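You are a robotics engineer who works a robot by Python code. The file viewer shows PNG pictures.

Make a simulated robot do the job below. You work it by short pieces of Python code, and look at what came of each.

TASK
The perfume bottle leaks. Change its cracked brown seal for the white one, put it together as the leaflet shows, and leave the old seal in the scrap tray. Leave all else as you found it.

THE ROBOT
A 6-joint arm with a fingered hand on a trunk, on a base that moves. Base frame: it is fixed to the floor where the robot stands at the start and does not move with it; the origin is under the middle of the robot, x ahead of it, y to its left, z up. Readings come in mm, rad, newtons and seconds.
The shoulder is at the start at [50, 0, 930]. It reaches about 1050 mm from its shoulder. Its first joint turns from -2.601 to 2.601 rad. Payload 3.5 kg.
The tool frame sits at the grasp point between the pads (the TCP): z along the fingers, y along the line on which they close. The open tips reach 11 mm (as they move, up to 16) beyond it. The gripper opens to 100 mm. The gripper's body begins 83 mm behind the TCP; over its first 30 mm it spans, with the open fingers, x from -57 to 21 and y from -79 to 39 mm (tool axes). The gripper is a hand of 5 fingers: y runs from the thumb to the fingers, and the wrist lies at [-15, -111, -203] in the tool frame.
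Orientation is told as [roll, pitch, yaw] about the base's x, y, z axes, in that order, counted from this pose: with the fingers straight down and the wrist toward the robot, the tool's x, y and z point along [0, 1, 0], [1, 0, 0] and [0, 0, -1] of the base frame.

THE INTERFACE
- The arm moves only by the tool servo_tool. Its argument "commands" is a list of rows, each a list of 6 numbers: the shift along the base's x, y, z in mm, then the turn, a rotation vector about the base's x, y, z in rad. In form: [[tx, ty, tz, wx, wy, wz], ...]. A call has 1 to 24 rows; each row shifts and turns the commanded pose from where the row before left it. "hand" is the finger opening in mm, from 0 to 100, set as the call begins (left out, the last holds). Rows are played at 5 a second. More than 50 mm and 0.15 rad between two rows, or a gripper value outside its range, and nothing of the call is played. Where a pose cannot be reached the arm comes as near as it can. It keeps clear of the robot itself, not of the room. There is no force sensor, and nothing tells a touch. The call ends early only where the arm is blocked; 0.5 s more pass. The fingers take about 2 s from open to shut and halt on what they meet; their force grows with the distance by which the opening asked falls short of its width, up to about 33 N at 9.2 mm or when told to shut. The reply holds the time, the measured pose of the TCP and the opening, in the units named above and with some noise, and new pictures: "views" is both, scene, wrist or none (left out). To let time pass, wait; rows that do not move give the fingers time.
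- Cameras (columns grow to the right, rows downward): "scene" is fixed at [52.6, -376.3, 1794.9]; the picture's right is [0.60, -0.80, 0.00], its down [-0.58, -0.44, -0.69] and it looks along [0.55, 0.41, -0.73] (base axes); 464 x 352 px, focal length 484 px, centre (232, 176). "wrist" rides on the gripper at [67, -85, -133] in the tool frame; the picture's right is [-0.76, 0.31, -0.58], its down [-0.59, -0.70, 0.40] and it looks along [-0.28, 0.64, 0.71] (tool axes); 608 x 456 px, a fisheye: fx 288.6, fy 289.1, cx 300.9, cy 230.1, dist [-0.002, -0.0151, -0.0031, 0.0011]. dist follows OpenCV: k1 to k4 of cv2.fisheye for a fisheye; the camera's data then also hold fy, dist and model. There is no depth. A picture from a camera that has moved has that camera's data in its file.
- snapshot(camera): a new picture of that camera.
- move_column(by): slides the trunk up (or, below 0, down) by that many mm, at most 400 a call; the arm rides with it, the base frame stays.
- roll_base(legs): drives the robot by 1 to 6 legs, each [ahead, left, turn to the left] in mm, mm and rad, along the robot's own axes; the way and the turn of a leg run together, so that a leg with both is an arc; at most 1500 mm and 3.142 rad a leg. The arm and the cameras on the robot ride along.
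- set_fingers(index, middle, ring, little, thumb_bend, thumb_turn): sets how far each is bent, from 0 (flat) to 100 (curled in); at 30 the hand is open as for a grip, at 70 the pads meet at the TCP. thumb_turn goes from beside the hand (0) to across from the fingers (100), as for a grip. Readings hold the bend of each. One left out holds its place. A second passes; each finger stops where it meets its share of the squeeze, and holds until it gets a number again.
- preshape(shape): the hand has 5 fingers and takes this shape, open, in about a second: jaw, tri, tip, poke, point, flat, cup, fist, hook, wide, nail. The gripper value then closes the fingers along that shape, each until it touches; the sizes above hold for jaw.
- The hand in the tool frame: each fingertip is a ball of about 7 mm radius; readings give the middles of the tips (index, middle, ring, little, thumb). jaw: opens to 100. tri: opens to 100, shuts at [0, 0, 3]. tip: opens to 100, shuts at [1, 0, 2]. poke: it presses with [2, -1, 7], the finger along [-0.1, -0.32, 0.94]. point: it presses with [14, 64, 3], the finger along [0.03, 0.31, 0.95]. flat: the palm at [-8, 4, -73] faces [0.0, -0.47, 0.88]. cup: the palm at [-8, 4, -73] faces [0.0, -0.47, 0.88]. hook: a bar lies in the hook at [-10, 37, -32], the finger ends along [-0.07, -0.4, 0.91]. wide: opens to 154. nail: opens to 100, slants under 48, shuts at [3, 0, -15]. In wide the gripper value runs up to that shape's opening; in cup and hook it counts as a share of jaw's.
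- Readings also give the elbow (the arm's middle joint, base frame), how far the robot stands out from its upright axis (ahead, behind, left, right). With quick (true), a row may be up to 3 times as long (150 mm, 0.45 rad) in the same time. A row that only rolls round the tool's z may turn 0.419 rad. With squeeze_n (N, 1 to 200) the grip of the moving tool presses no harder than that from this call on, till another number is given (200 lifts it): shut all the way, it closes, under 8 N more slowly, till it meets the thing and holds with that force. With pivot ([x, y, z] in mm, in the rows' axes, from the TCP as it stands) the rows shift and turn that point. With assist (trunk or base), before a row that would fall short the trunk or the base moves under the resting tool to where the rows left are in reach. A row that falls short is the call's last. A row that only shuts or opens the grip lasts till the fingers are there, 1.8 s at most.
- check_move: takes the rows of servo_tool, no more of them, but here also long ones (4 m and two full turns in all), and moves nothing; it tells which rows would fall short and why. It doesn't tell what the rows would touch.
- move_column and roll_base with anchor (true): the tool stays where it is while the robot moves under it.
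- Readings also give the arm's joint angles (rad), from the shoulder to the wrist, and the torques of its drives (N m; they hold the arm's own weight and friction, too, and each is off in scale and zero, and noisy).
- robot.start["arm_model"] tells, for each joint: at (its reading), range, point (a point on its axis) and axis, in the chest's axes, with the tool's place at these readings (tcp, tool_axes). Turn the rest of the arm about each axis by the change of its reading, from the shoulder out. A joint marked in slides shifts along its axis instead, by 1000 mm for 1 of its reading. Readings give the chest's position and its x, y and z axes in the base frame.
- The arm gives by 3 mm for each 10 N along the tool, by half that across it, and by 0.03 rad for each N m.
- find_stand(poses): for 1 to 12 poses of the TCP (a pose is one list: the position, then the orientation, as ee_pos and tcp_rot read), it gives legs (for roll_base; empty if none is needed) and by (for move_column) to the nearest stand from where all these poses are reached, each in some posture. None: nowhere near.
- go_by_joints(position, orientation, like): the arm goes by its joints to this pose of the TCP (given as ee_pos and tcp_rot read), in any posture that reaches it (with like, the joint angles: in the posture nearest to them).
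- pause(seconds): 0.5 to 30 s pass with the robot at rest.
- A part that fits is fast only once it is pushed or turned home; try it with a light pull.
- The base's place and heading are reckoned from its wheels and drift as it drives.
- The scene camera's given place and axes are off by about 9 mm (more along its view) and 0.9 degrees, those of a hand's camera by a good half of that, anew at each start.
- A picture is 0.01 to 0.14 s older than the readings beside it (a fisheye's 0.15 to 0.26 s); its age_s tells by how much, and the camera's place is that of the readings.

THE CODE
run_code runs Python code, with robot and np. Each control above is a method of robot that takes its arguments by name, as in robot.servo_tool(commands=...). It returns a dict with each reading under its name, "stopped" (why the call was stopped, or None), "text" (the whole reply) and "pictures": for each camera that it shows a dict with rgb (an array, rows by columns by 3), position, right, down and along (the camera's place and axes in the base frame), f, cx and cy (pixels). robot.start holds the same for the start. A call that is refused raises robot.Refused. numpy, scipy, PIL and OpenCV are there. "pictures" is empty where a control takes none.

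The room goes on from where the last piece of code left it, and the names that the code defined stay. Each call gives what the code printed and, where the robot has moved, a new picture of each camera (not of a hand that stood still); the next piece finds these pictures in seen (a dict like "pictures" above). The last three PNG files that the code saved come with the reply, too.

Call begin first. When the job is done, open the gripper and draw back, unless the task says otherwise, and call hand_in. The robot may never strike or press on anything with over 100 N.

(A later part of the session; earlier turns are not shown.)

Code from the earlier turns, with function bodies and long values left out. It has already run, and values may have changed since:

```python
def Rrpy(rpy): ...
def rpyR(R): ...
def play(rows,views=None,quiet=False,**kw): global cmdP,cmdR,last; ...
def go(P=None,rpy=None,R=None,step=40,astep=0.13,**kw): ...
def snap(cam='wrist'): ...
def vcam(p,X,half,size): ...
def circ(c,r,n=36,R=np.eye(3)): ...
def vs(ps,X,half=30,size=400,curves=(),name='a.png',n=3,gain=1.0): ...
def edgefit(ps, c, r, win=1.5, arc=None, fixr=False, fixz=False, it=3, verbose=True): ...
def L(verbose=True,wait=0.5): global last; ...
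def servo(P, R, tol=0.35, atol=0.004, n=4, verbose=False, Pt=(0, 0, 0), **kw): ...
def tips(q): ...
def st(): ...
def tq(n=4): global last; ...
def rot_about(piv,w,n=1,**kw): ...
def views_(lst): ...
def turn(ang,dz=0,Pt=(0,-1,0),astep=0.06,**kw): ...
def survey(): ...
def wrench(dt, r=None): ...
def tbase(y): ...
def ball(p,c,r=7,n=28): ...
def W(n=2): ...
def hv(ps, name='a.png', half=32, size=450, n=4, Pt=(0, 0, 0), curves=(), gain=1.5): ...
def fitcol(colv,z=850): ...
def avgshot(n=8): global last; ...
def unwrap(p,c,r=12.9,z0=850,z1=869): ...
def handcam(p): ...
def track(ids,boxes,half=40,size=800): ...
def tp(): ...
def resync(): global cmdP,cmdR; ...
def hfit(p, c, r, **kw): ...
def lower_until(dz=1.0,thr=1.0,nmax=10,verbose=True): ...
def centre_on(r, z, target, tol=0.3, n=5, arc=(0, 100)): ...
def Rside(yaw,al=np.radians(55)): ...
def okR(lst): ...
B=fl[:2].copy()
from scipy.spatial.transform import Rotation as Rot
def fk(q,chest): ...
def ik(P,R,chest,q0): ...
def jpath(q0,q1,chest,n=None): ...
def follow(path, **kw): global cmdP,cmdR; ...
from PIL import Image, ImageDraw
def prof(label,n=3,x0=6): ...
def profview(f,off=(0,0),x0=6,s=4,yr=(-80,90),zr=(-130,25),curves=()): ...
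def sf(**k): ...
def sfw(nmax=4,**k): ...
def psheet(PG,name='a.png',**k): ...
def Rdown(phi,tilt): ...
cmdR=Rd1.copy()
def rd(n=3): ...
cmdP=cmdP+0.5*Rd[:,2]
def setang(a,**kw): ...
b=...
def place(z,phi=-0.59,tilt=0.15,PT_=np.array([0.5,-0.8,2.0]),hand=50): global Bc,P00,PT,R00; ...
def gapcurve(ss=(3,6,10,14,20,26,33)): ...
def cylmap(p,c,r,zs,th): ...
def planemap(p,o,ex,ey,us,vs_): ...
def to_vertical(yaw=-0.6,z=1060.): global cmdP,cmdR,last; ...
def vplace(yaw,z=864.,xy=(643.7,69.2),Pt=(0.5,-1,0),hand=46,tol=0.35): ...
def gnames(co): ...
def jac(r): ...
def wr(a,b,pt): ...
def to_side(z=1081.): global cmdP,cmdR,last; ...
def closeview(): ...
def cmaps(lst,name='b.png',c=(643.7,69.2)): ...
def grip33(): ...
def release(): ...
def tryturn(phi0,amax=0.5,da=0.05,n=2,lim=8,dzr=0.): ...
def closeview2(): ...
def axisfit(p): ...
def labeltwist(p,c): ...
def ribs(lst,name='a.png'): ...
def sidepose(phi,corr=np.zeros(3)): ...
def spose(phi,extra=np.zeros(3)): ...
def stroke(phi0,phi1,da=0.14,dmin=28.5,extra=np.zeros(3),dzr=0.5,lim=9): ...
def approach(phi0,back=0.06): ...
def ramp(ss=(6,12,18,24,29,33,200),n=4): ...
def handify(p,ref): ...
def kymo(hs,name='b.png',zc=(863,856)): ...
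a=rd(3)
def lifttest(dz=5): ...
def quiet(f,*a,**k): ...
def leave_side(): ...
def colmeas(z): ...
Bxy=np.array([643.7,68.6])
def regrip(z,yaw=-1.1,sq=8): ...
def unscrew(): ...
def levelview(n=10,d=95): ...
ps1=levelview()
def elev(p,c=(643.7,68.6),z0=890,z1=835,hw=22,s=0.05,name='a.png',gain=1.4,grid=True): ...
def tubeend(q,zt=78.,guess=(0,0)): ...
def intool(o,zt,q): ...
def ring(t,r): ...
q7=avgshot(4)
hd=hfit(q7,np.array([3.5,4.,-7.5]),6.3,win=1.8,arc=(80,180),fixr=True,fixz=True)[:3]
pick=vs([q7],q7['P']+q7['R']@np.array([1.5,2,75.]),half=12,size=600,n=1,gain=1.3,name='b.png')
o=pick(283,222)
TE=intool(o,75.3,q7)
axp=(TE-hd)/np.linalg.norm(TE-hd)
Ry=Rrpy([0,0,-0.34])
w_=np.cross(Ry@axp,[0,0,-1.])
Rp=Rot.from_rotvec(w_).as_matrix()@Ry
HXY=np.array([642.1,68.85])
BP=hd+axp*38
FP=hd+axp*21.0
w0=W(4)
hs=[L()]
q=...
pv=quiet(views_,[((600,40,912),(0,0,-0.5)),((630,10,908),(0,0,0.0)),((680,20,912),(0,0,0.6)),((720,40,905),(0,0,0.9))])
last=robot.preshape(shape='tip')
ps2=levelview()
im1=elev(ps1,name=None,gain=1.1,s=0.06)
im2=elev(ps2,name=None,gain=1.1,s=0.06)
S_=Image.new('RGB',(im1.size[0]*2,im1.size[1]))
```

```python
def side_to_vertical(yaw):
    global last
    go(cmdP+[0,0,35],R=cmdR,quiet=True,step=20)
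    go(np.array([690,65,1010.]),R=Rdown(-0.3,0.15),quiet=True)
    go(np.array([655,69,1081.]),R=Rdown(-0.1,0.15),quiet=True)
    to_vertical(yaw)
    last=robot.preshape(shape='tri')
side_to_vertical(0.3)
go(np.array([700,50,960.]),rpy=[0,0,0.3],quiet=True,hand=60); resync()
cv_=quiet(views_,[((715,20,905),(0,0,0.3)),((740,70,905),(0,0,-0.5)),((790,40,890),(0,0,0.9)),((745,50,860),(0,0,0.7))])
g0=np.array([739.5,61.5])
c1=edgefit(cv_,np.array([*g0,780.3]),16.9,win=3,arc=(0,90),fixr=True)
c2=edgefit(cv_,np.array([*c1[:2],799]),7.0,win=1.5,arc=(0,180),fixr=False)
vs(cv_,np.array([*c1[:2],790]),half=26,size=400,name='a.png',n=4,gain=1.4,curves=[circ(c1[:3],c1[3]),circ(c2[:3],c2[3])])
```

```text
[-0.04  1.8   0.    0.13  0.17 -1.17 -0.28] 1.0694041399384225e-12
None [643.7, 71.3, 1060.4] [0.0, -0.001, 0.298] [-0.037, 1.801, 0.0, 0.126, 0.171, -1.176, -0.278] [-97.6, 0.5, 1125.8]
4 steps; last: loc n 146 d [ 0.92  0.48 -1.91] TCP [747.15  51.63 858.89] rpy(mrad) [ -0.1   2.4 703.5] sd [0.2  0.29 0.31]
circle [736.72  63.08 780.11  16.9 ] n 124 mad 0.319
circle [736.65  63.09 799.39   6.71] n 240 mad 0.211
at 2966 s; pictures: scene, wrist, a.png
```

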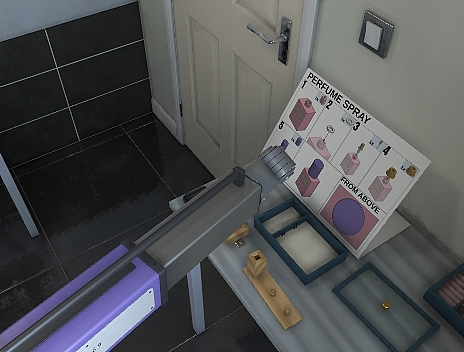

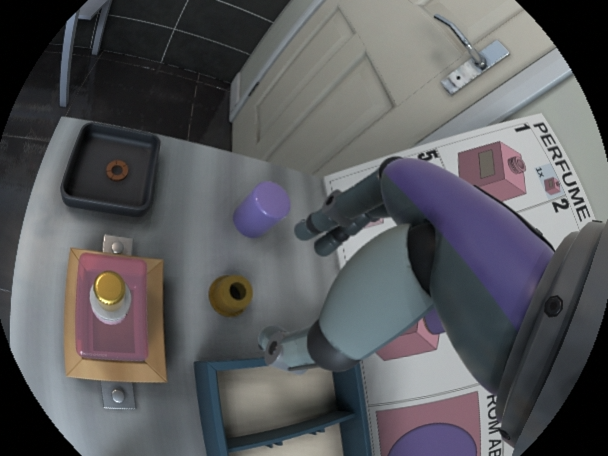

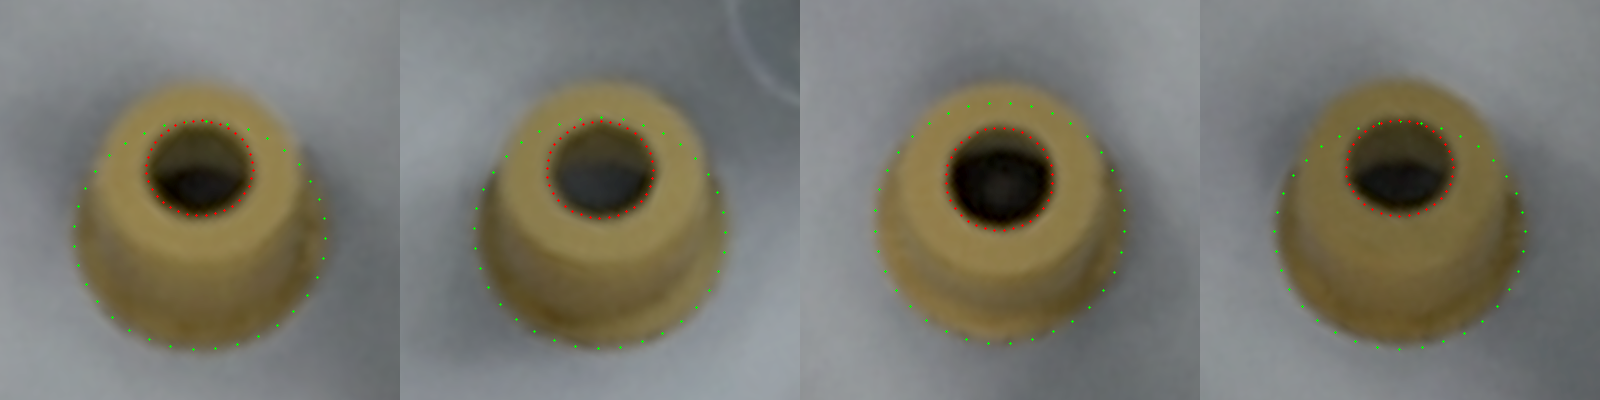

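```python
CXY=np.array([736.7,63.1]); R=Rrpy([0,0,1.1]); CPt=np.array([0.5,-1.2,0])
go(np.array([*CXY,860.])-R@CPt,R=R,quiet=True,hand=42); resync()
go(np.array([*CXY,825.])-R@CPt,R=R,quiet=True,step=15)
go(np.array([*CXY,794.])-R@CPt,R=R,quiet=True,step=8)
def colhand(q,zb,c0=(0.5,-1.2)):
    a=hfit(q,np.array([*c0,zb-0.6]),16.9,win=2.5,arc=(0,85),fixr=True,fixz=True,verbose=False)
    b=hfit(q,np.array([a[0],a[1],zb-19.9]),6.8,win=1.8,arc=(0,180),fixr=True,fixz=True,verbose=False)
    return a[:3],b[:3]
for i in range(3):
    q=snap(); zb=last['ee_pos'][2]-0.6-779.5; a,b=colhand(q,zb); print(last['ee_pos'],a.round(2),b.round(2))
    e=(a+b)/2-CPt; e[2]=0
    if np.linalg.norm(e)<0.6: break
    go(cmdP+cmdR@e*0.8,R=cmdR,quiet=True)
hv([q],half=32,size=700,n=1,Pt=(0,0,5),curves=[circ(a,16.9),circ(b,6.8)])
```

```text
Traceback (most recent call last):
  File "code195", line 10, in <module>
    q=snap(); zb=last['ee_pos'][2]-0.6-779.5; a,b=colhand(q,zb); print(last['ee_pos'],a.round(2),b.round(2))
                                                  ~~~~~~~^^^^^^
  File "code195", line 6, in colhand
    a=hfit(q,np.array([*c0,zb-0.6]),16.9,win=2.5,arc=(0,85),fixr=True,fixz=True,verbose=False)
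  File "code75", line 14, in hfit
    e=edgefit([handcam(p)],np.array(c)*[1,-1,-1],r,verbose=False,**kw); return e*[1,-1,-1,1]
TypeError: edgefit() got multiple values for keyword argument 'verbose'
at 2970 s; pictures: scene, wrist
```

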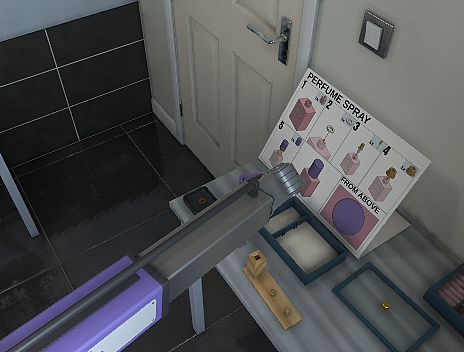

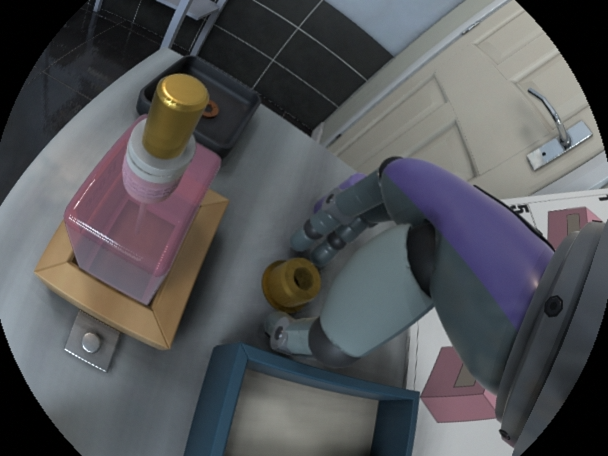

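```python
def colhand(q,zb,c0=(0.5,-1.2)):
    a=hfit(q,np.array([*c0,zb-0.6]),16.9,win=2.5,arc=(0,85),fixr=True,fixz=True)
    b=hfit(q,np.array([a[0],a[1],zb-19.9]),6.8,win=1.8,arc=(0,180),fixr=True,fixz=True)
    return a[:3],b[:3]
for i in range(3):
    q=snap(); zb=np.mean([robot.pause(seconds=0.5)['ee_pos'][2] for k in range(3)])-0.5-779.5; a,b=colhand(q,zb); print(round(zb,1),a.round(2),b.round(2))
    e=(a+b)/2-CPt; e[2]=0
    if np.linalg.norm(e)<0.7: break
    go(cmdP+cmdR@e*0.8,R=cmdR,quiet=True)
hv([q],half=32,size=700,n=1,Pt=(0,0,5),curves=[circ(a,16.9),circ(b,6.8)])
```

```text
15.1 [ 0.98  0.25 14.5 ] [ 0.92  0.38 -4.8 ]
13.1 [ 1.3  -0.93 12.5 ] [ 1.54 -1.21 -6.8 ]
15.0 [ 0.05 -1.16 14.4 ] [-0.08 -1.1  -4.9 ]
at 2976 s; pictures: scene, wrist, a.png
```

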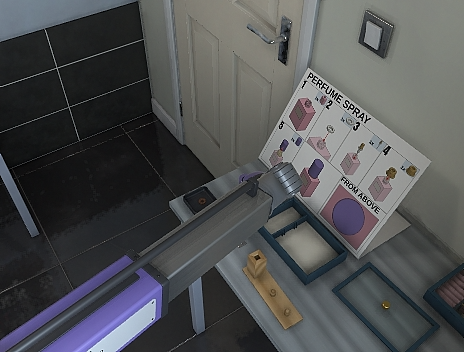

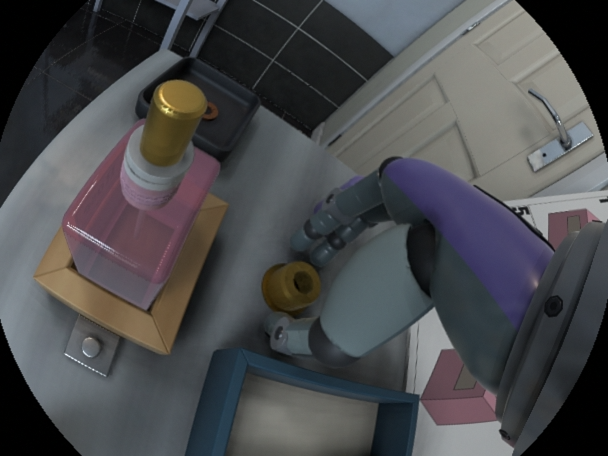

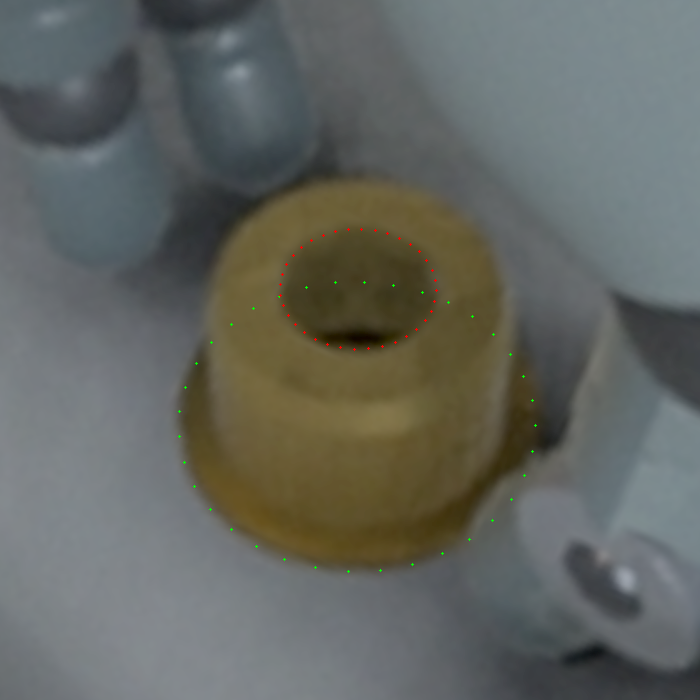

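```python
play([[0]*6]*4,quiet=True,hand=29)
play([[0]*6]*10,quiet=True,hand=0,squeeze_n=7)
zb=np.mean([robot.pause(seconds=0.5)['ee_pos'][2] for k in range(6)])-0.5-779.5
q=snap(); a,b=colhand(q,zb); print(round(zb,1),a.round(2),b.round(2),last['fingertips'])
go(cmdP+[0,0,12],R=cmdR,quiet=True,step=3)
go(np.array([cmdP[0],cmdP[1],930.]),R=cmdR,quiet=True,step=20)
R=Rrpy([0,0,0.7])
go(np.array([643.6,69.5,925.])-R@CPt,R=R,quiet=True,step=20); resync()
q2=avgshot(4); a,b=colhand(q2,zb); print(a.round(2),b.round(2),last['fingertips'])
print(edgefit([q2],np.array([643.87,69.55,883.35]),6.3,win=1.2,arc=(0,110),fixr=True,fixz=True))
hv([q,q2],half=36,size=700,n=2,Pt=(0,0,14),curves=[circ(a,16.9),circ(b,6.8)])
```

```text
15.0 [ 0.58  1.71 14.4 ] [ 0.73  2.   -4.9 ] [[9.1, 17.6, 3.7], [-9.1, 16.7, 4.6], [-22.9, -19.0, -54.5], [-31.7, -16.4, -62.2], [0.7, -17.7, 2.4]]
noise 2.097440724495793
loc n 203 d [ 0.31 -0.86 -0.38] TCP [644.88  69.91 924.35] rpy(mrad) [ -2.9  -0.7 701.6] sd [0.11 0.18 0.28]
[ 1.35 -2.17 14.4 ] [ 1.1   0.89 -4.9 ] [[7.7, 17.8, 4.3], [-9.1, 16.7, 4.6], [-23.6, -19.4, -55.5], [-31.7, -16.4, -62.2], [1.2, -17.7, 2.9]]
circle [644.36  69.67 883.35   6.3 ] n 37 mad 0.25
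[644.36  69.67 883.35   6.3 ]
at 2989 s; pictures: scene, wrist, a.png
```

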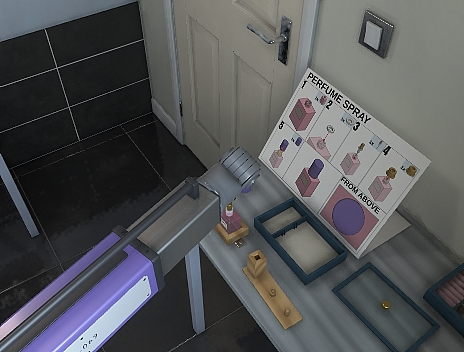

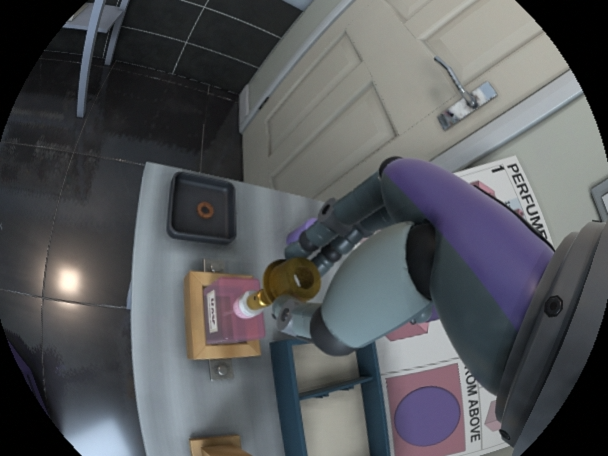

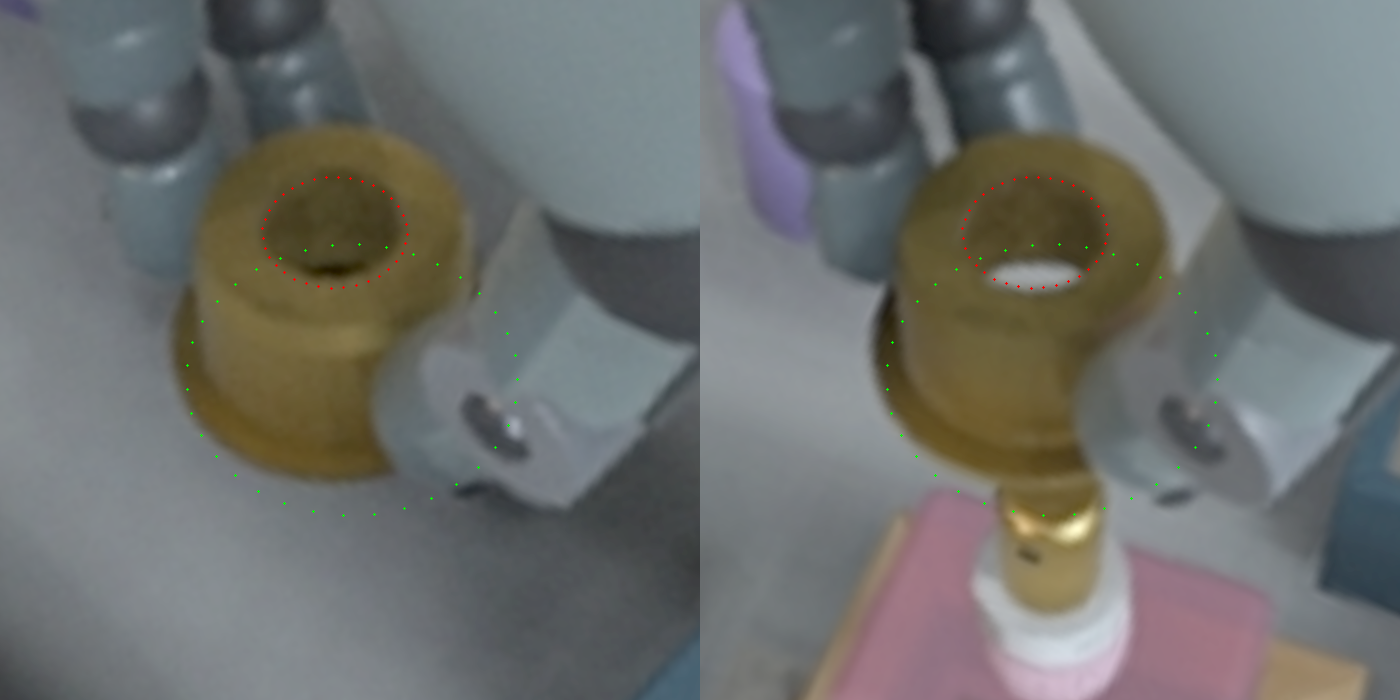

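```python
go(cmdP+[0,0,18],R=cmdR,quiet=True)
q2=avgshot(5)
a=hfit(q2,np.array([0.5,2.0,14.4]),16.9,win=1.2,arc=(0,95),fixr=True,fixz=True)[:3]
b=hfit(q2,np.array([1.1,0.9,-4.9]),6.8,win=1.2,arc=(0,180),fixr=True,fixz=True)[:3]
print(a.round(2),b.round(2))
axp=(a-b)/np.linalg.norm(a-b); print(axp); hd=b
hv([q2],half=28,size=900,n=1,Pt=(0,0,6),curves=[ring(19.3,16.9),ring(0,6.8),ring(0,11.8),ring(2.8,13.1)])
```

```text
noise 2.3790499095694106
loc n 228 d [ 0.83  0.23 -0.17] TCP [644.34  69.6  942.21] rpy(mrad) [ -3.1  -0.5 701.5] sd [0.12 0.19 0.3 ]
[ 0.72  1.61 14.4 ] [ 0.78  1.06 -4.9 ]
[-0.    0.03  1.  ]
at 2993 s; pictures: scene, wrist, a.png
```

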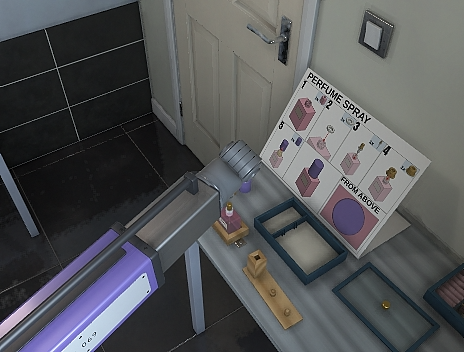

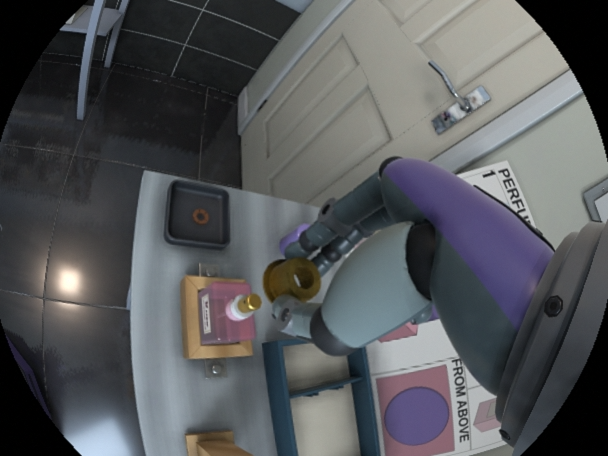

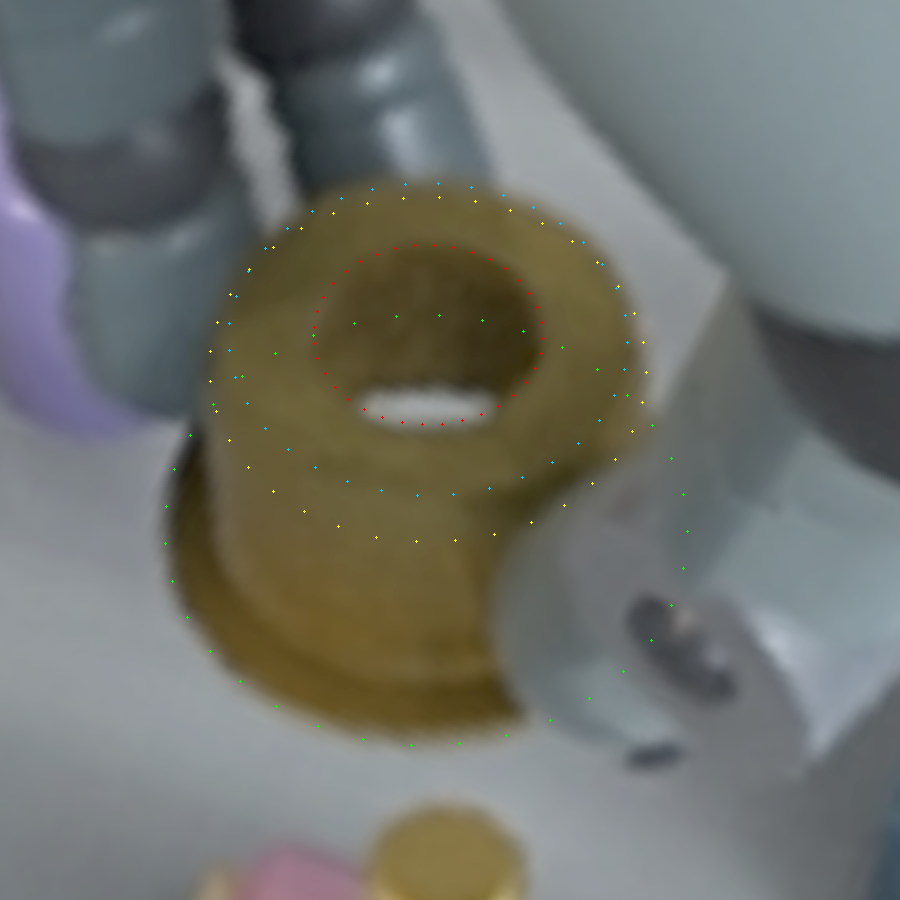

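```python
Ry=Rrpy([0,0,0.7]); w_=np.cross(Ry@axp,[0,0,-1.]); Rp=Rot.from_rotvec(w_).as_matrix()@Ry
HP=hd.copy()
txy=np.array([643.55,69.35])
go(np.array([*txy,910.])-Rp@HP,R=Rp,quiet=True,step=12)
servo(np.array([*txy,906.]),Rp,tol=0.5,Pt=HP,n=3)
go(cmdP+[0,0,-14],R=cmdR,quiet=True,step=3)
servo(np.array([*txy,891.]),Rp,tol=0.4,Pt=HP,n=4)
w0=W(4); hs=[L()]
for i in range(7):
    q=hs[-1]; e=txy-(q['P']+q['R']@HP)[:2]
    go(cmdP+[0.5*e[0],0.5*e[1],-1.6],R=cmdR,quiet=True,step=0.8); q=L(verbose=False); hs.append(q); w=W(2)-w0
    print((q['P']+q['R']@HP).round(1),w[:3].round(2))
    if w[2]<-1.5: break
hv(hs,half=28,size=400,n=4,Pt=(0,0,6))
```

```text
servo it 2 err [-0.44  0.02 -0.55] ang mrad [-1.43  2.41 -1.66] TCP [643.59  67.98 901.67]
servo it 4 err [ 0.31  0.07 -0.04] ang mrad [ 0.8  -0.23 -1.69] TCP [642.82  67.92 886.17]
loc n 174 d [0.36 0.65 0.18] TCP [642.61  67.85 886.31] rpy(mrad) [  3.3  29.3 701.9] sd [0.09 0.22 0.26]
[643.5  69.6 888.7] [-0.04 -0.36  0.38]
[644.1  68.9 887.7] [ 0.02  0.05 -0.16]
[643.3  69.6 886.9] [-0.27 -0.13  0.15]
[643.6  69.7 884.4] [ 0.01 -0.1  -0.02]
[643.5  69.8 883.4] [-0.3  -0.39  0.28]
[643.5  69.9 881.3] [-0.32 -0.1   0.41]
[644.7  68.8 879.8] [-0.22 -0.26 -0.07]
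at 3021 s; pictures: scene, wrist, a.png
```

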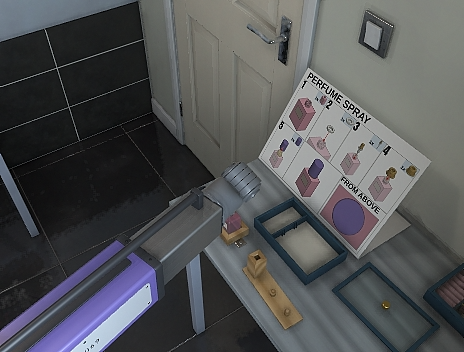

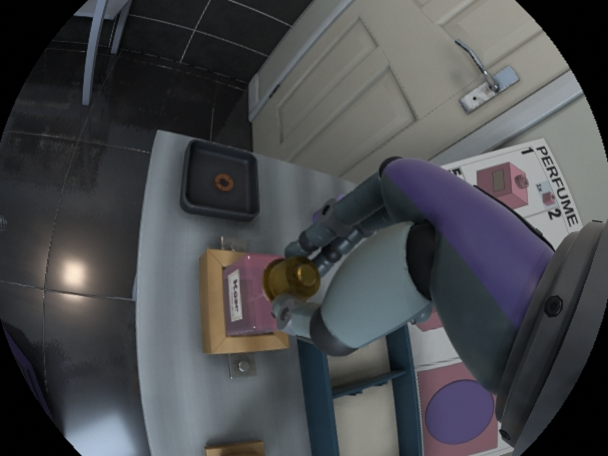

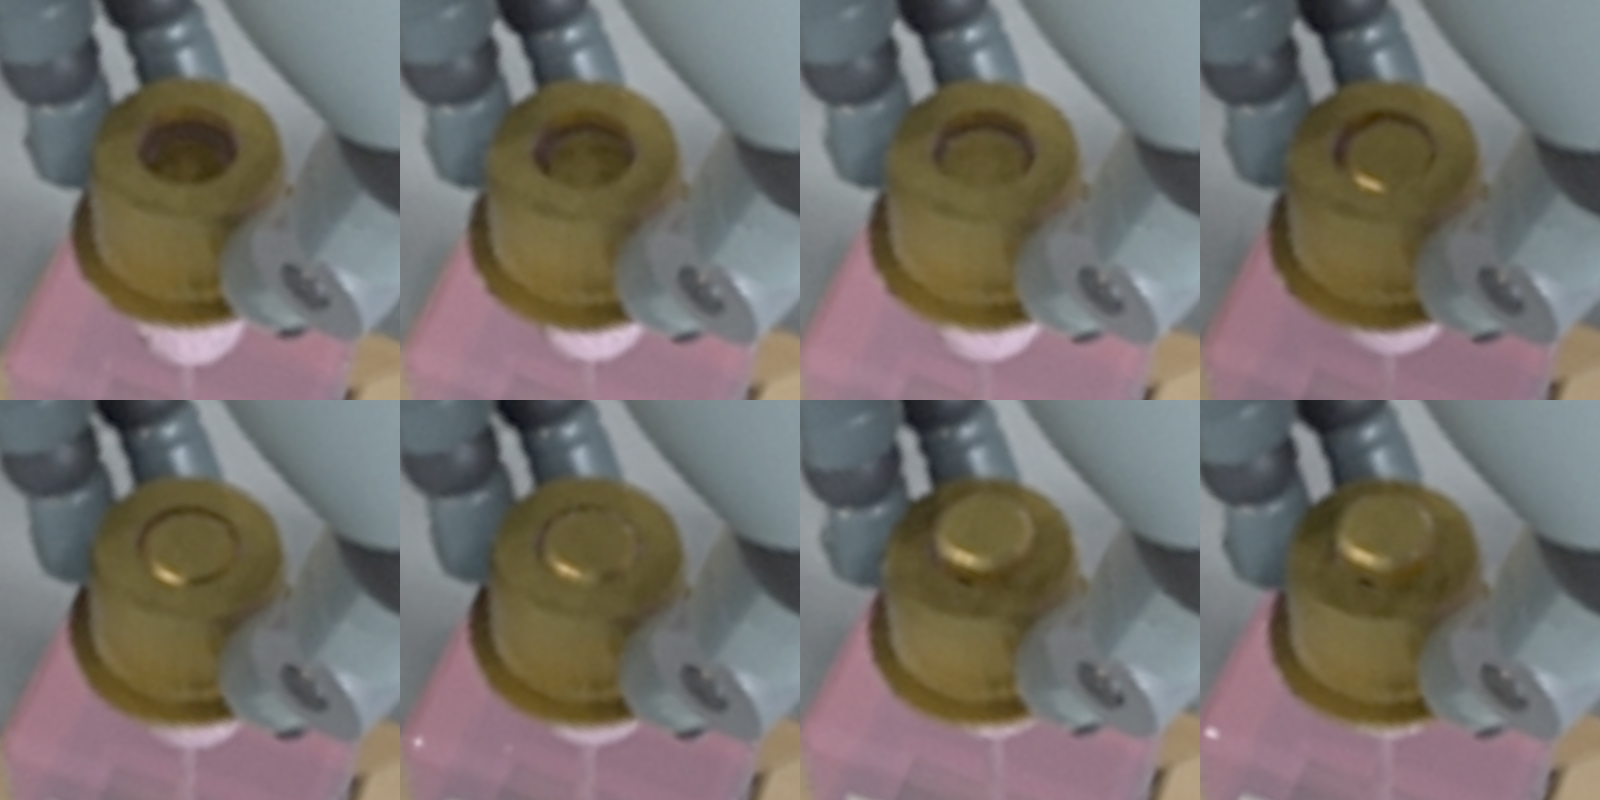

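```python
txy=np.array([642.9,68.9]); hs=[hs[-1]]
for i in range(9):
    q=hs[-1]; e=txy-(q['P']+q['R']@(HP+axp*10))[:2]
    go(cmdP+[0.5*e[0],0.5*e[1],-1.0],R=cmdR,quiet=True,step=0.8); q=L(verbose=False); hs.append(q); w=W(3)-w0
    print((q['P']+q['R']@HP).round(1),w[:3].round(2))
    if w[2]<-1.8: break
hv(hs[-4:],half=28,size=400,n=4,Pt=(0,0,6))
```

```text
[642.5  68.9 879.9] [-0.23 -0.3   0.3 ]
[642.8  69.1 877.9] [-0.23 -0.17 -0.2 ]
[641.7  68.5 877. ] [-0.66 -0.17  0.19]
[643.3  68.4 876. ] [-0.23 -0.17  0.17]
[643.2  68.8 874.7] [-0.84  0.22  0.36]
[643.4  68.2 874.3] [ 0.04 -0.12 -1.24]
[643.   69.  873.8] [-1.48  1.29 -2.89]
at 3039 s; pictures: scene, wrist, a.png
```

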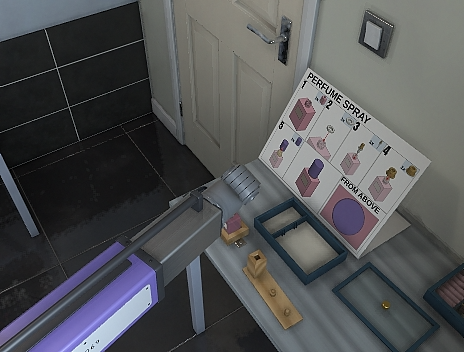

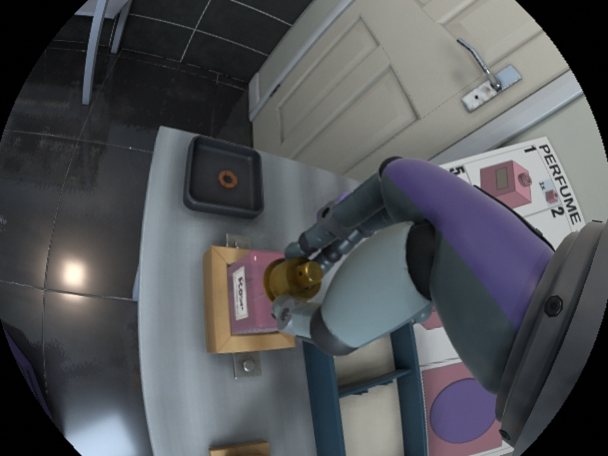

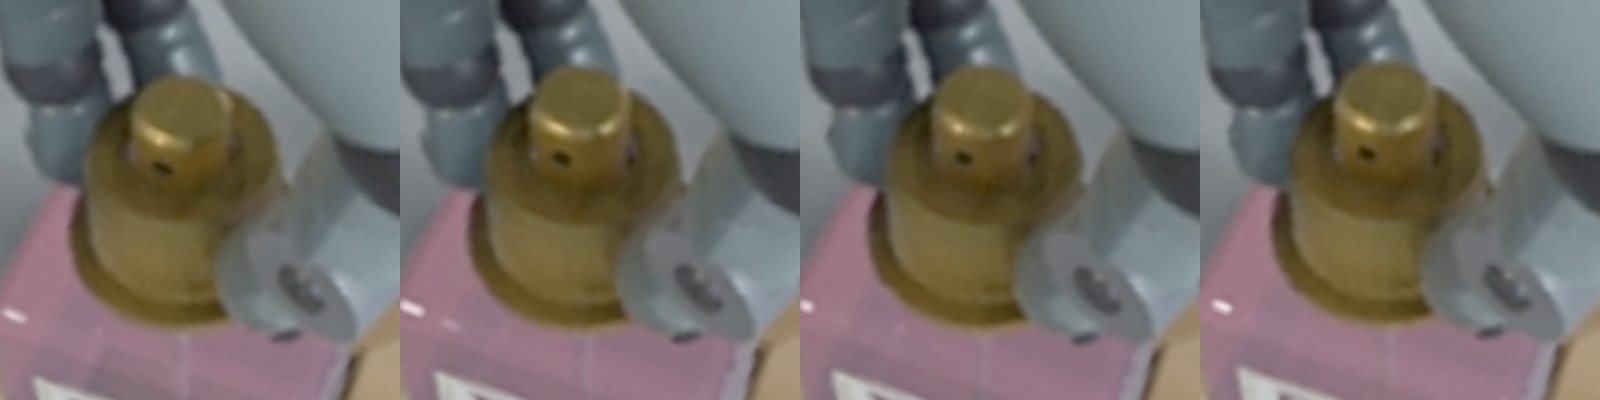

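```python
CP_=HP+axp*10; hs=[snap()]
for i in range(6):
    turn(-0.3,dz=-0.1,Pt=CP_,quiet=True); w=W(2); hs.append(snap())
    print(round(rpyR(cmdR)[2],2),np.round(w,2),np.array(last['fingertips'])[[0,1,4],:2].tolist())
    if np.linalg.norm(w[:2])>4.5: break
w1=W(3)
go(cmdP+[0,0,4.5],R=cmdR,quiet=True,step=1.5); hs.append(snap()); print('lift',W(4).round(2))
go(cmdP+[0,0,-4.0],R=cmdR,quiet=True,step=1.5); print('down',W(3).round(2))
hv(hs,half=30,size=400,n=4,Pt=(0,0,3))
```

```text
0.4 [ 0.22  0.53 -3.28 -0.01 -0.    0.01] [[8.9, 16.7], [-10.4, 17.4], [1.5, -18.3]]
0.1 [-0.18  0.42 -0.55  0.   -0.01  0.02] [[8.9, 16.7], [-9.0, 16.9], [-0.4, -16.9]]
-0.2 [ 0.72  0.96 -0.7   0.    0.02 -0.  ] [[8.9, 16.7], [-9.0, 16.9], [0.7, -18.2]]
-0.5 [-0.58  1.19 -0.68 -0.03  0.04 -0.07] [[8.9, 16.7], [-9.0, 16.9], [0.7, -18.2]]
-0.8 [-0.54  0.68 -0.33 -0.    0.   -0.02] [[8.9, 16.7], [-9.0, 16.9], [0.5, -17.7]]
-1.1 [-0.53  0.49 -0.68  0.03  0.07 -0.  ] [[8.9, 16.7], [-9.0, 16.9], [0.7, -18.2]]
lift [ 0.03  0.36  1.83  0.02  0.08 -0.02]
down [-0.24  0.93  0.65  0.04  0.08 -0.03]
at 3061 s; pictures: scene, wrist, a.png
```

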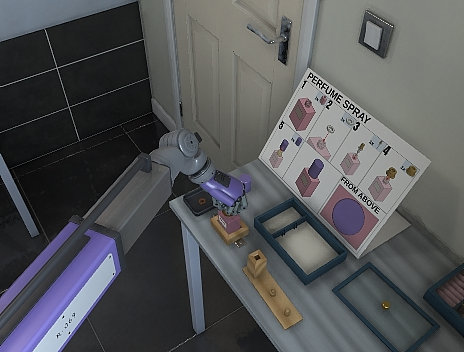

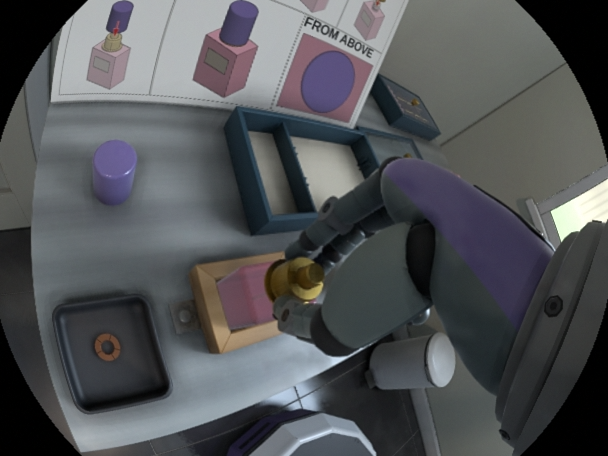

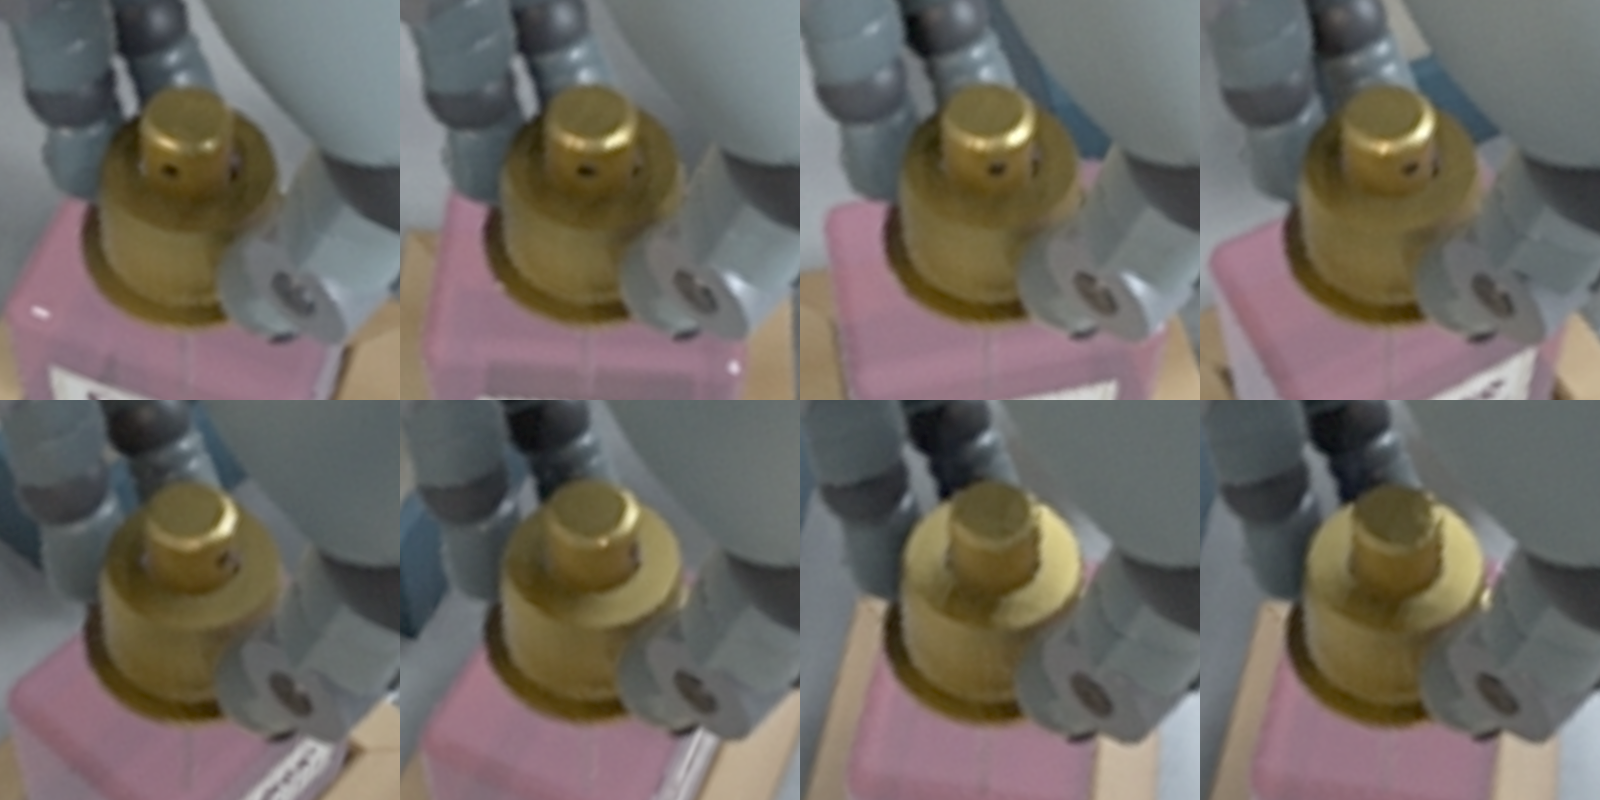

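```python
print(cmdP, rpyR(cmdR), Bxy, B)
print({k:v for k,v in last.items() if k not in ('pictures','text')})
```

```text
[642.11  70.69 867.09] [ 0.    0.02 -1.1 ] [643.7  68.6] [643.76  69.55]
{'stopped': None, 'time': 3060.9, 'ee_pos': [640.9, 71.6, 869.8], 'tcp_rot': [0.004, 0.022, -1.102], 'finger_gap': 20.3, 'shape': 'tri', 'bend': [63.0, 62.0, 100.0, 100.0, 62.0, 100.0], 'fingertips': [[8.0, 16.6, 4.1], [-9.0, 16.9, 3.7], [-23.0, -18.6, -54.5], [-31.7, -17.2, -60.6], [-0.7, -17.0, 2.4]], 'joint angles': [-0.248, 1.494, 0.0, 0.168, -0.62, -1.375, 1.438], 'joint torques': [-0.23, 17.85, -0.08, -2.49, -0.55, 0.14, 0.0], 'elbow': [480.6, 131.9, 1085.4], 'trunk travel left (down, up)': [-623.0, 87.0], 'robot x, y, heading': [-99.8, -1.7, 0.002], 'stands out': [778.0, 310.0, 310.0, 310.0], 'chest position': [-97.5, 0.7, 1125.8], 'chest axes': [[1.0, 0.0009, -0.0009], [-0.0009, 1.0, -0.0009], [0.0009, 0.0009, 1.0]]}
at 3061 s; pictures: none, as the robot has not moved
```

```python
print(W(3).round(2))
go(cmdP+[0,0,-0.8],quiet=True); print(W(3).round(2))
```

```text
[-0.1   0.95  0.42  0.05  0.03 -0.03]
[ 0.15  1.29 -0.57 -0.    0.08 -0.02]
at 3065 s; pictures: scene, wrist
```

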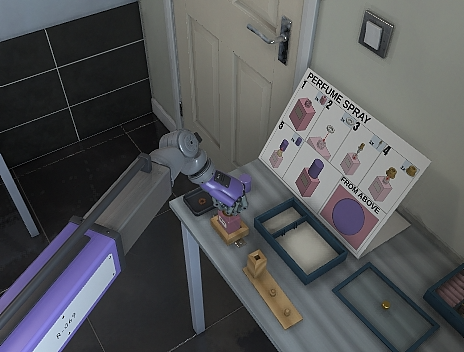

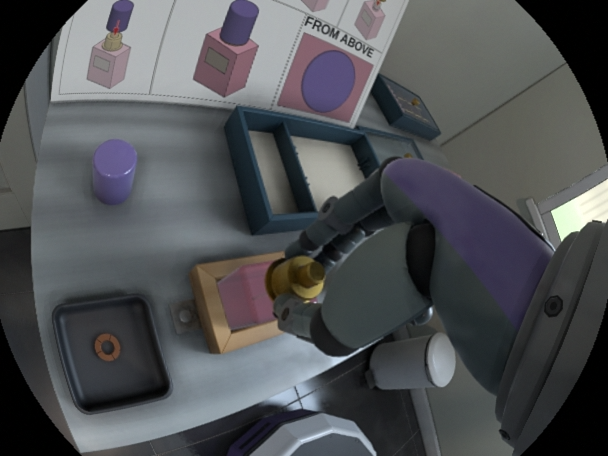

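```python
Bxy=np.array([643.2,68.8])
regrip(868.7,yaw=1.35,sq=8)
def cw(total=2.45,seg=4,pitch=0.34,lim=6):
    hs=[snap()]
    for i in range(seg):
        turn(-total/seg,dz=-pitch*total/seg,Pt=(0.5,-1,0),astep=0.07,quiet=True)
        w=W(2); T=np.array(last['fingertips']); hs.append(snap())
        print(round(rpyR(cmdR)[2],2),last['finger_gap'],T[[0,1,4],:2].tolist(),w.round(2))
        if np.linalg.norm(w[:3])>lim or last['finger_gap']<17: print('halt'); break
    return hs
hs=cw()
hv(hs,half=32,size=400,n=3)
```

```text
servo it 4 err [ 0.32  0.02 -1.18] ang mrad [-5.57 -0.59 -4.31] TCP [643.59  69.65 869.88]
grip [[8.9, 14.1], [-9.4, 14.3], [-0.8, -21.0]] [ 0.12 -0.81 -0.07  0.01  0.01 -0.03]
0.74 17.0 [[8.9, 14.1], [-8.4, 12.9], [0.8, -21.0]] [-0.57 -0.91  0.05 -0.01  0.03 -0.02]
0.13 16.9 [[8.9, 14.1], [-8.9, 14.5], [0.8, -21.0]] [-0.57  0.39 -0.    0.    0.01  0.02]
halt
at 3087 s; pictures: scene, wrist, a.png
```

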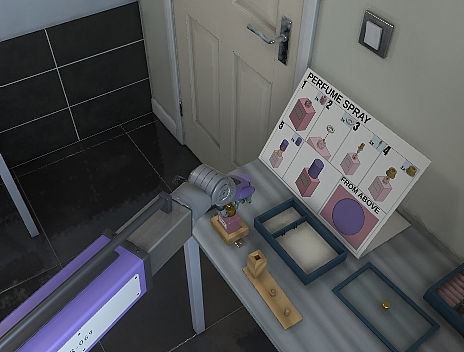

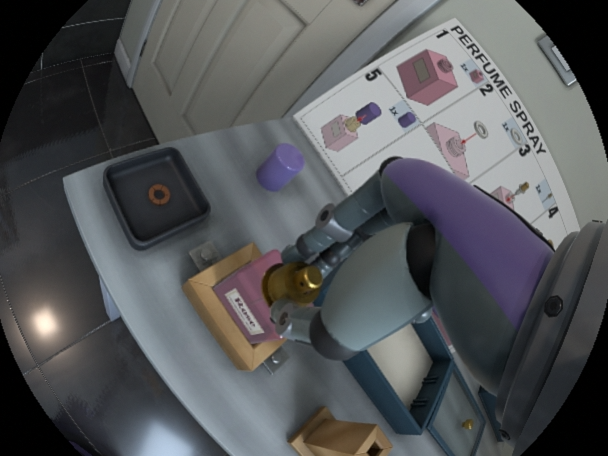

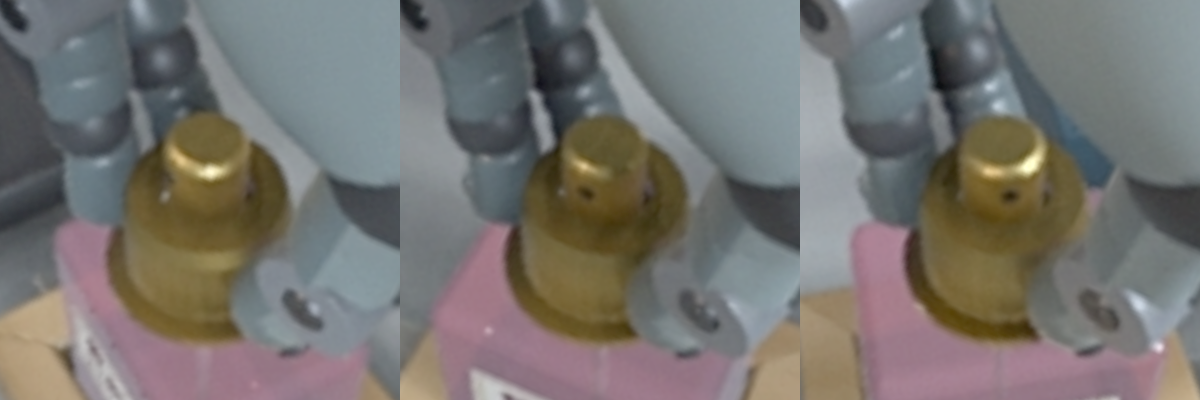

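```python
def cw(total=2.45,seg=4,pitch=0.34,lim=6):
    hs=[snap()]
    for i in range(seg):
        turn(-total/seg,dz=-pitch*total/seg,Pt=(0.5,-1,0),astep=0.07,quiet=True)
        w=W(2); T=np.array(last['fingertips']); hs.append(snap())
        d=(T[0,1]+T[1,1])/2-T[4,1]
        print(round(rpyR(cmdR)[2],2),d.round(1),T[[0,1,4],:2].tolist(),w.round(2))
        if np.linalg.norm(w[:3])>lim or d<29: print('halt'); break
    return hs
hs=cw(total=rpyR(cmdR)[2]+1.1,seg=5)
hv(hs,half=24,size=500,n=3,gain=2)
turned=1.8+2.45
```

```text
-0.12 33.8 [[9.4, 12.7], [-9.6, 12.8], [0.8, -21.0]] [-0.   -0.69  0.33  0.01  0.01 -0.  ]
-0.36 34.1 [[9.4, 12.7], [-9.1, 13.5], [0.2, -21.0]] [-0.06 -0.05  1.9  -0.01  0.04 -0.02]
-0.61 34.1 [[9.4, 12.7], [-9.1, 13.5], [0.2, -21.0]] [-0.24  0.23  0.9  -0.02  0.02 -0.07]
-0.85 35.6 [[8.9, 14.6], [-9.1, 13.5], [1.4, -21.5]] [-0.29  0.26  0.22 -0.01  0.02  0.03]
-1.1 34.2 [[8.4, 12.3], [-9.1, 13.5], [-0.3, -21.3]] [-0.25  0.94  0.03 -0.    0.06  0.02]
at 3099 s; pictures: scene, wrist, a.png
```

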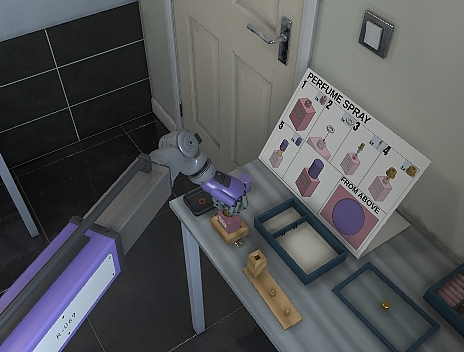

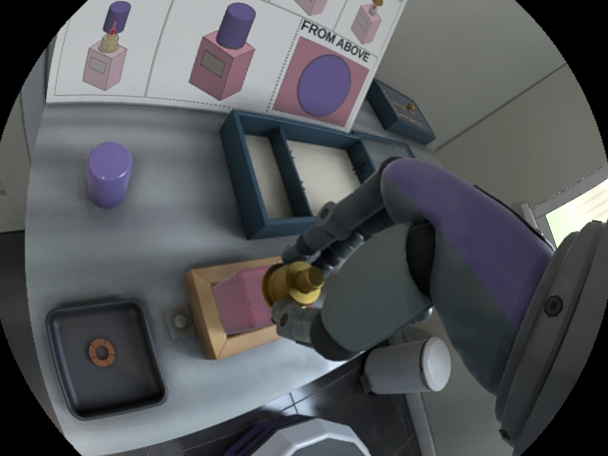

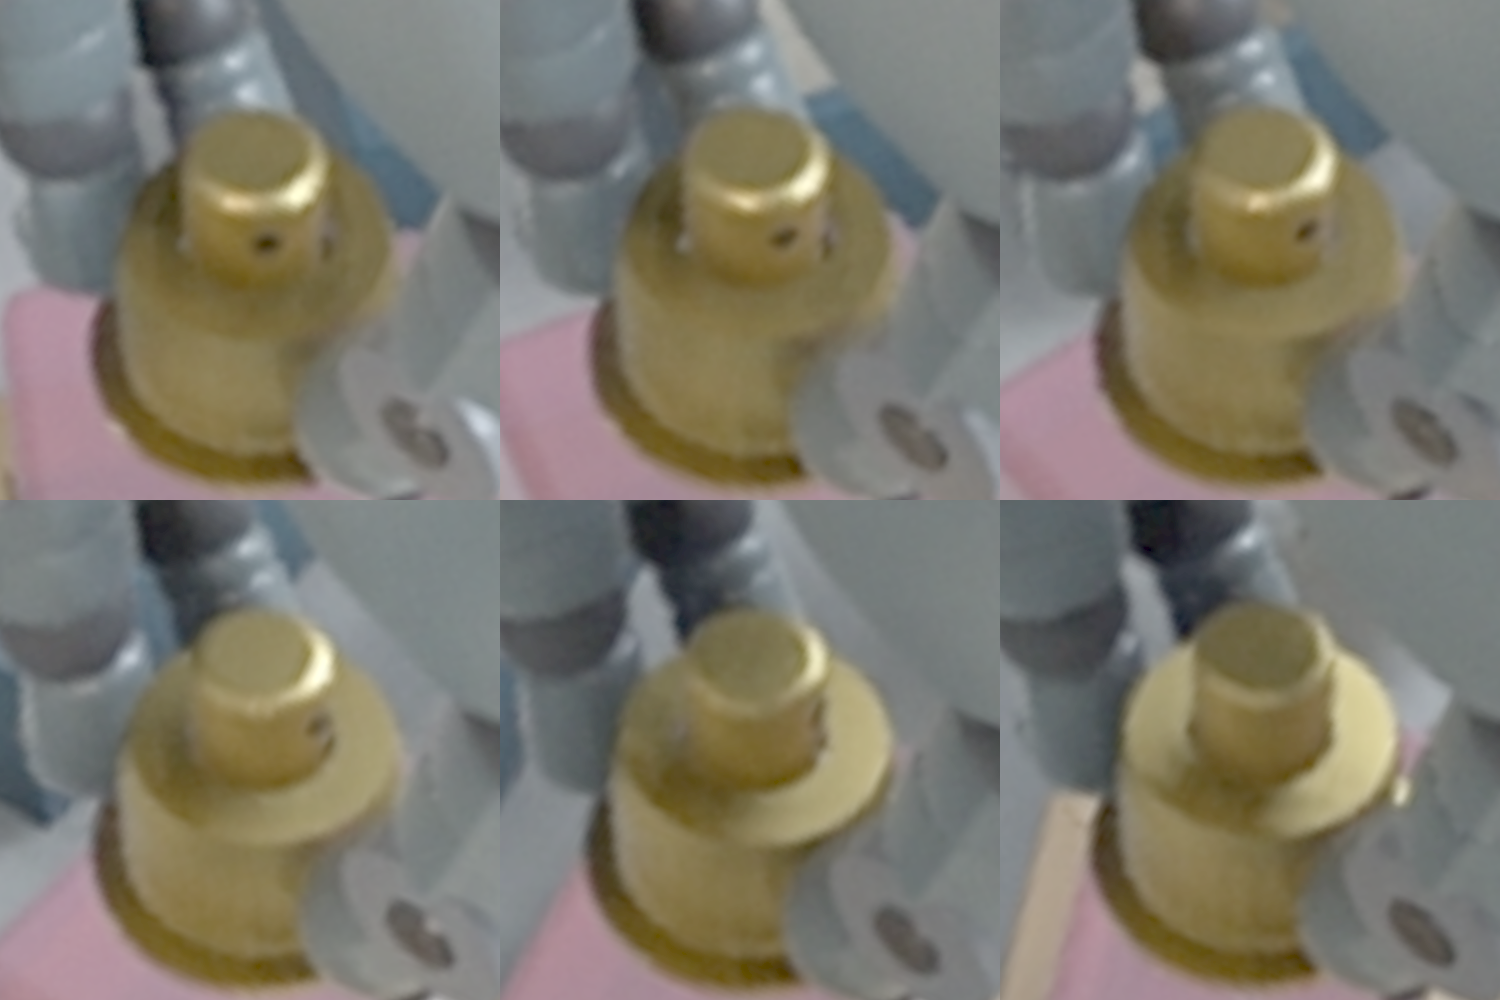

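```python
allh=[hs[-1]]
for k in range(2):
    z=869.3-0.34*turned
    regrip(z,yaw=1.35,sq=8)
    hs=cw(); turned+=1.35-rpyR(cmdR)[2]; allh+= [hs[0],hs[-1]]
    print('turned',turned)
    if rpyR(cmdR)[2]>-1.0: break
hv(allh,half=24,size=500,n=3,gain=2)
```

```text
servo it 4 err [ 0.63 -0.31  0.25] ang mrad [-3.61 -4.07  7.27] TCP [643.28  69.97 867.61]
grip [[8.2, 14.3], [-8.8, 15.0], [-0.4, -21.0]] [ 0.01 -0.53  0.07  0.05 -0.02  0.01]
0.74 35.0 [[8.2, 14.3], [-9.2, 14.2], [0.9, -20.7]] [-0.32  0.11  0.98 -0.05  0.   -0.05]
0.13 34.6 [[8.2, 14.3], [-9.2, 14.2], [0.4, -20.3]] [ 0.13  0.18  1.9  -0.07  0.04 -0.08]
-0.49 33.9 [[8.2, 14.3], [-8.5, 14.5], [-0.2, -19.5]] [ 0.23  0.03  1.24 -0.02  0.02 -0.05]
-1.1 33.8 [[8.2, 14.3], [-9.2, 14.2], [-0.2, -19.5]] [-0.11 -0.17  2.37  0.03  0.08 -0.03]
turned 6.697534206343533
servo it 4 err [ 0.73 -0.41 -0.43] ang mrad [-4.3  -4.22 -2.72] TCP [643.18  70.08 867.46]
grip [[9.4, 14.4], [-9.3, 15.6], [0.4, -20.0]] [ 0.38 -0.72  0.36  0.02  0.   -0.02]
0.75 35.0 [[9.4, 14.4], [-9.3, 15.6], [0.4, -20.0]] [-0.1  -1.31 -2.22  0.03  0.02  0.04]
0.13 35.0 [[9.4, 14.4], [-9.3, 15.6], [0.4, -20.0]] [-0.37 -0.77 -0.68  0.03 -0.01  0.07]
-0.48 35.0 [[9.4, 14.4], [-9.3, 15.6], [0.4, -20.0]] [-1.8  -1.21 -2.62  0.01 -0.02  0.03]
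-1.09 35.0 [[9.4, 14.4], [-9.3, 15.6], [0.4, -20.0]] [-0.77 -0.7  -0.27 -0.01  0.06 -0.03]
turned 9.139231508555776
at 3158 s; pictures: scene, wrist, a.png
```

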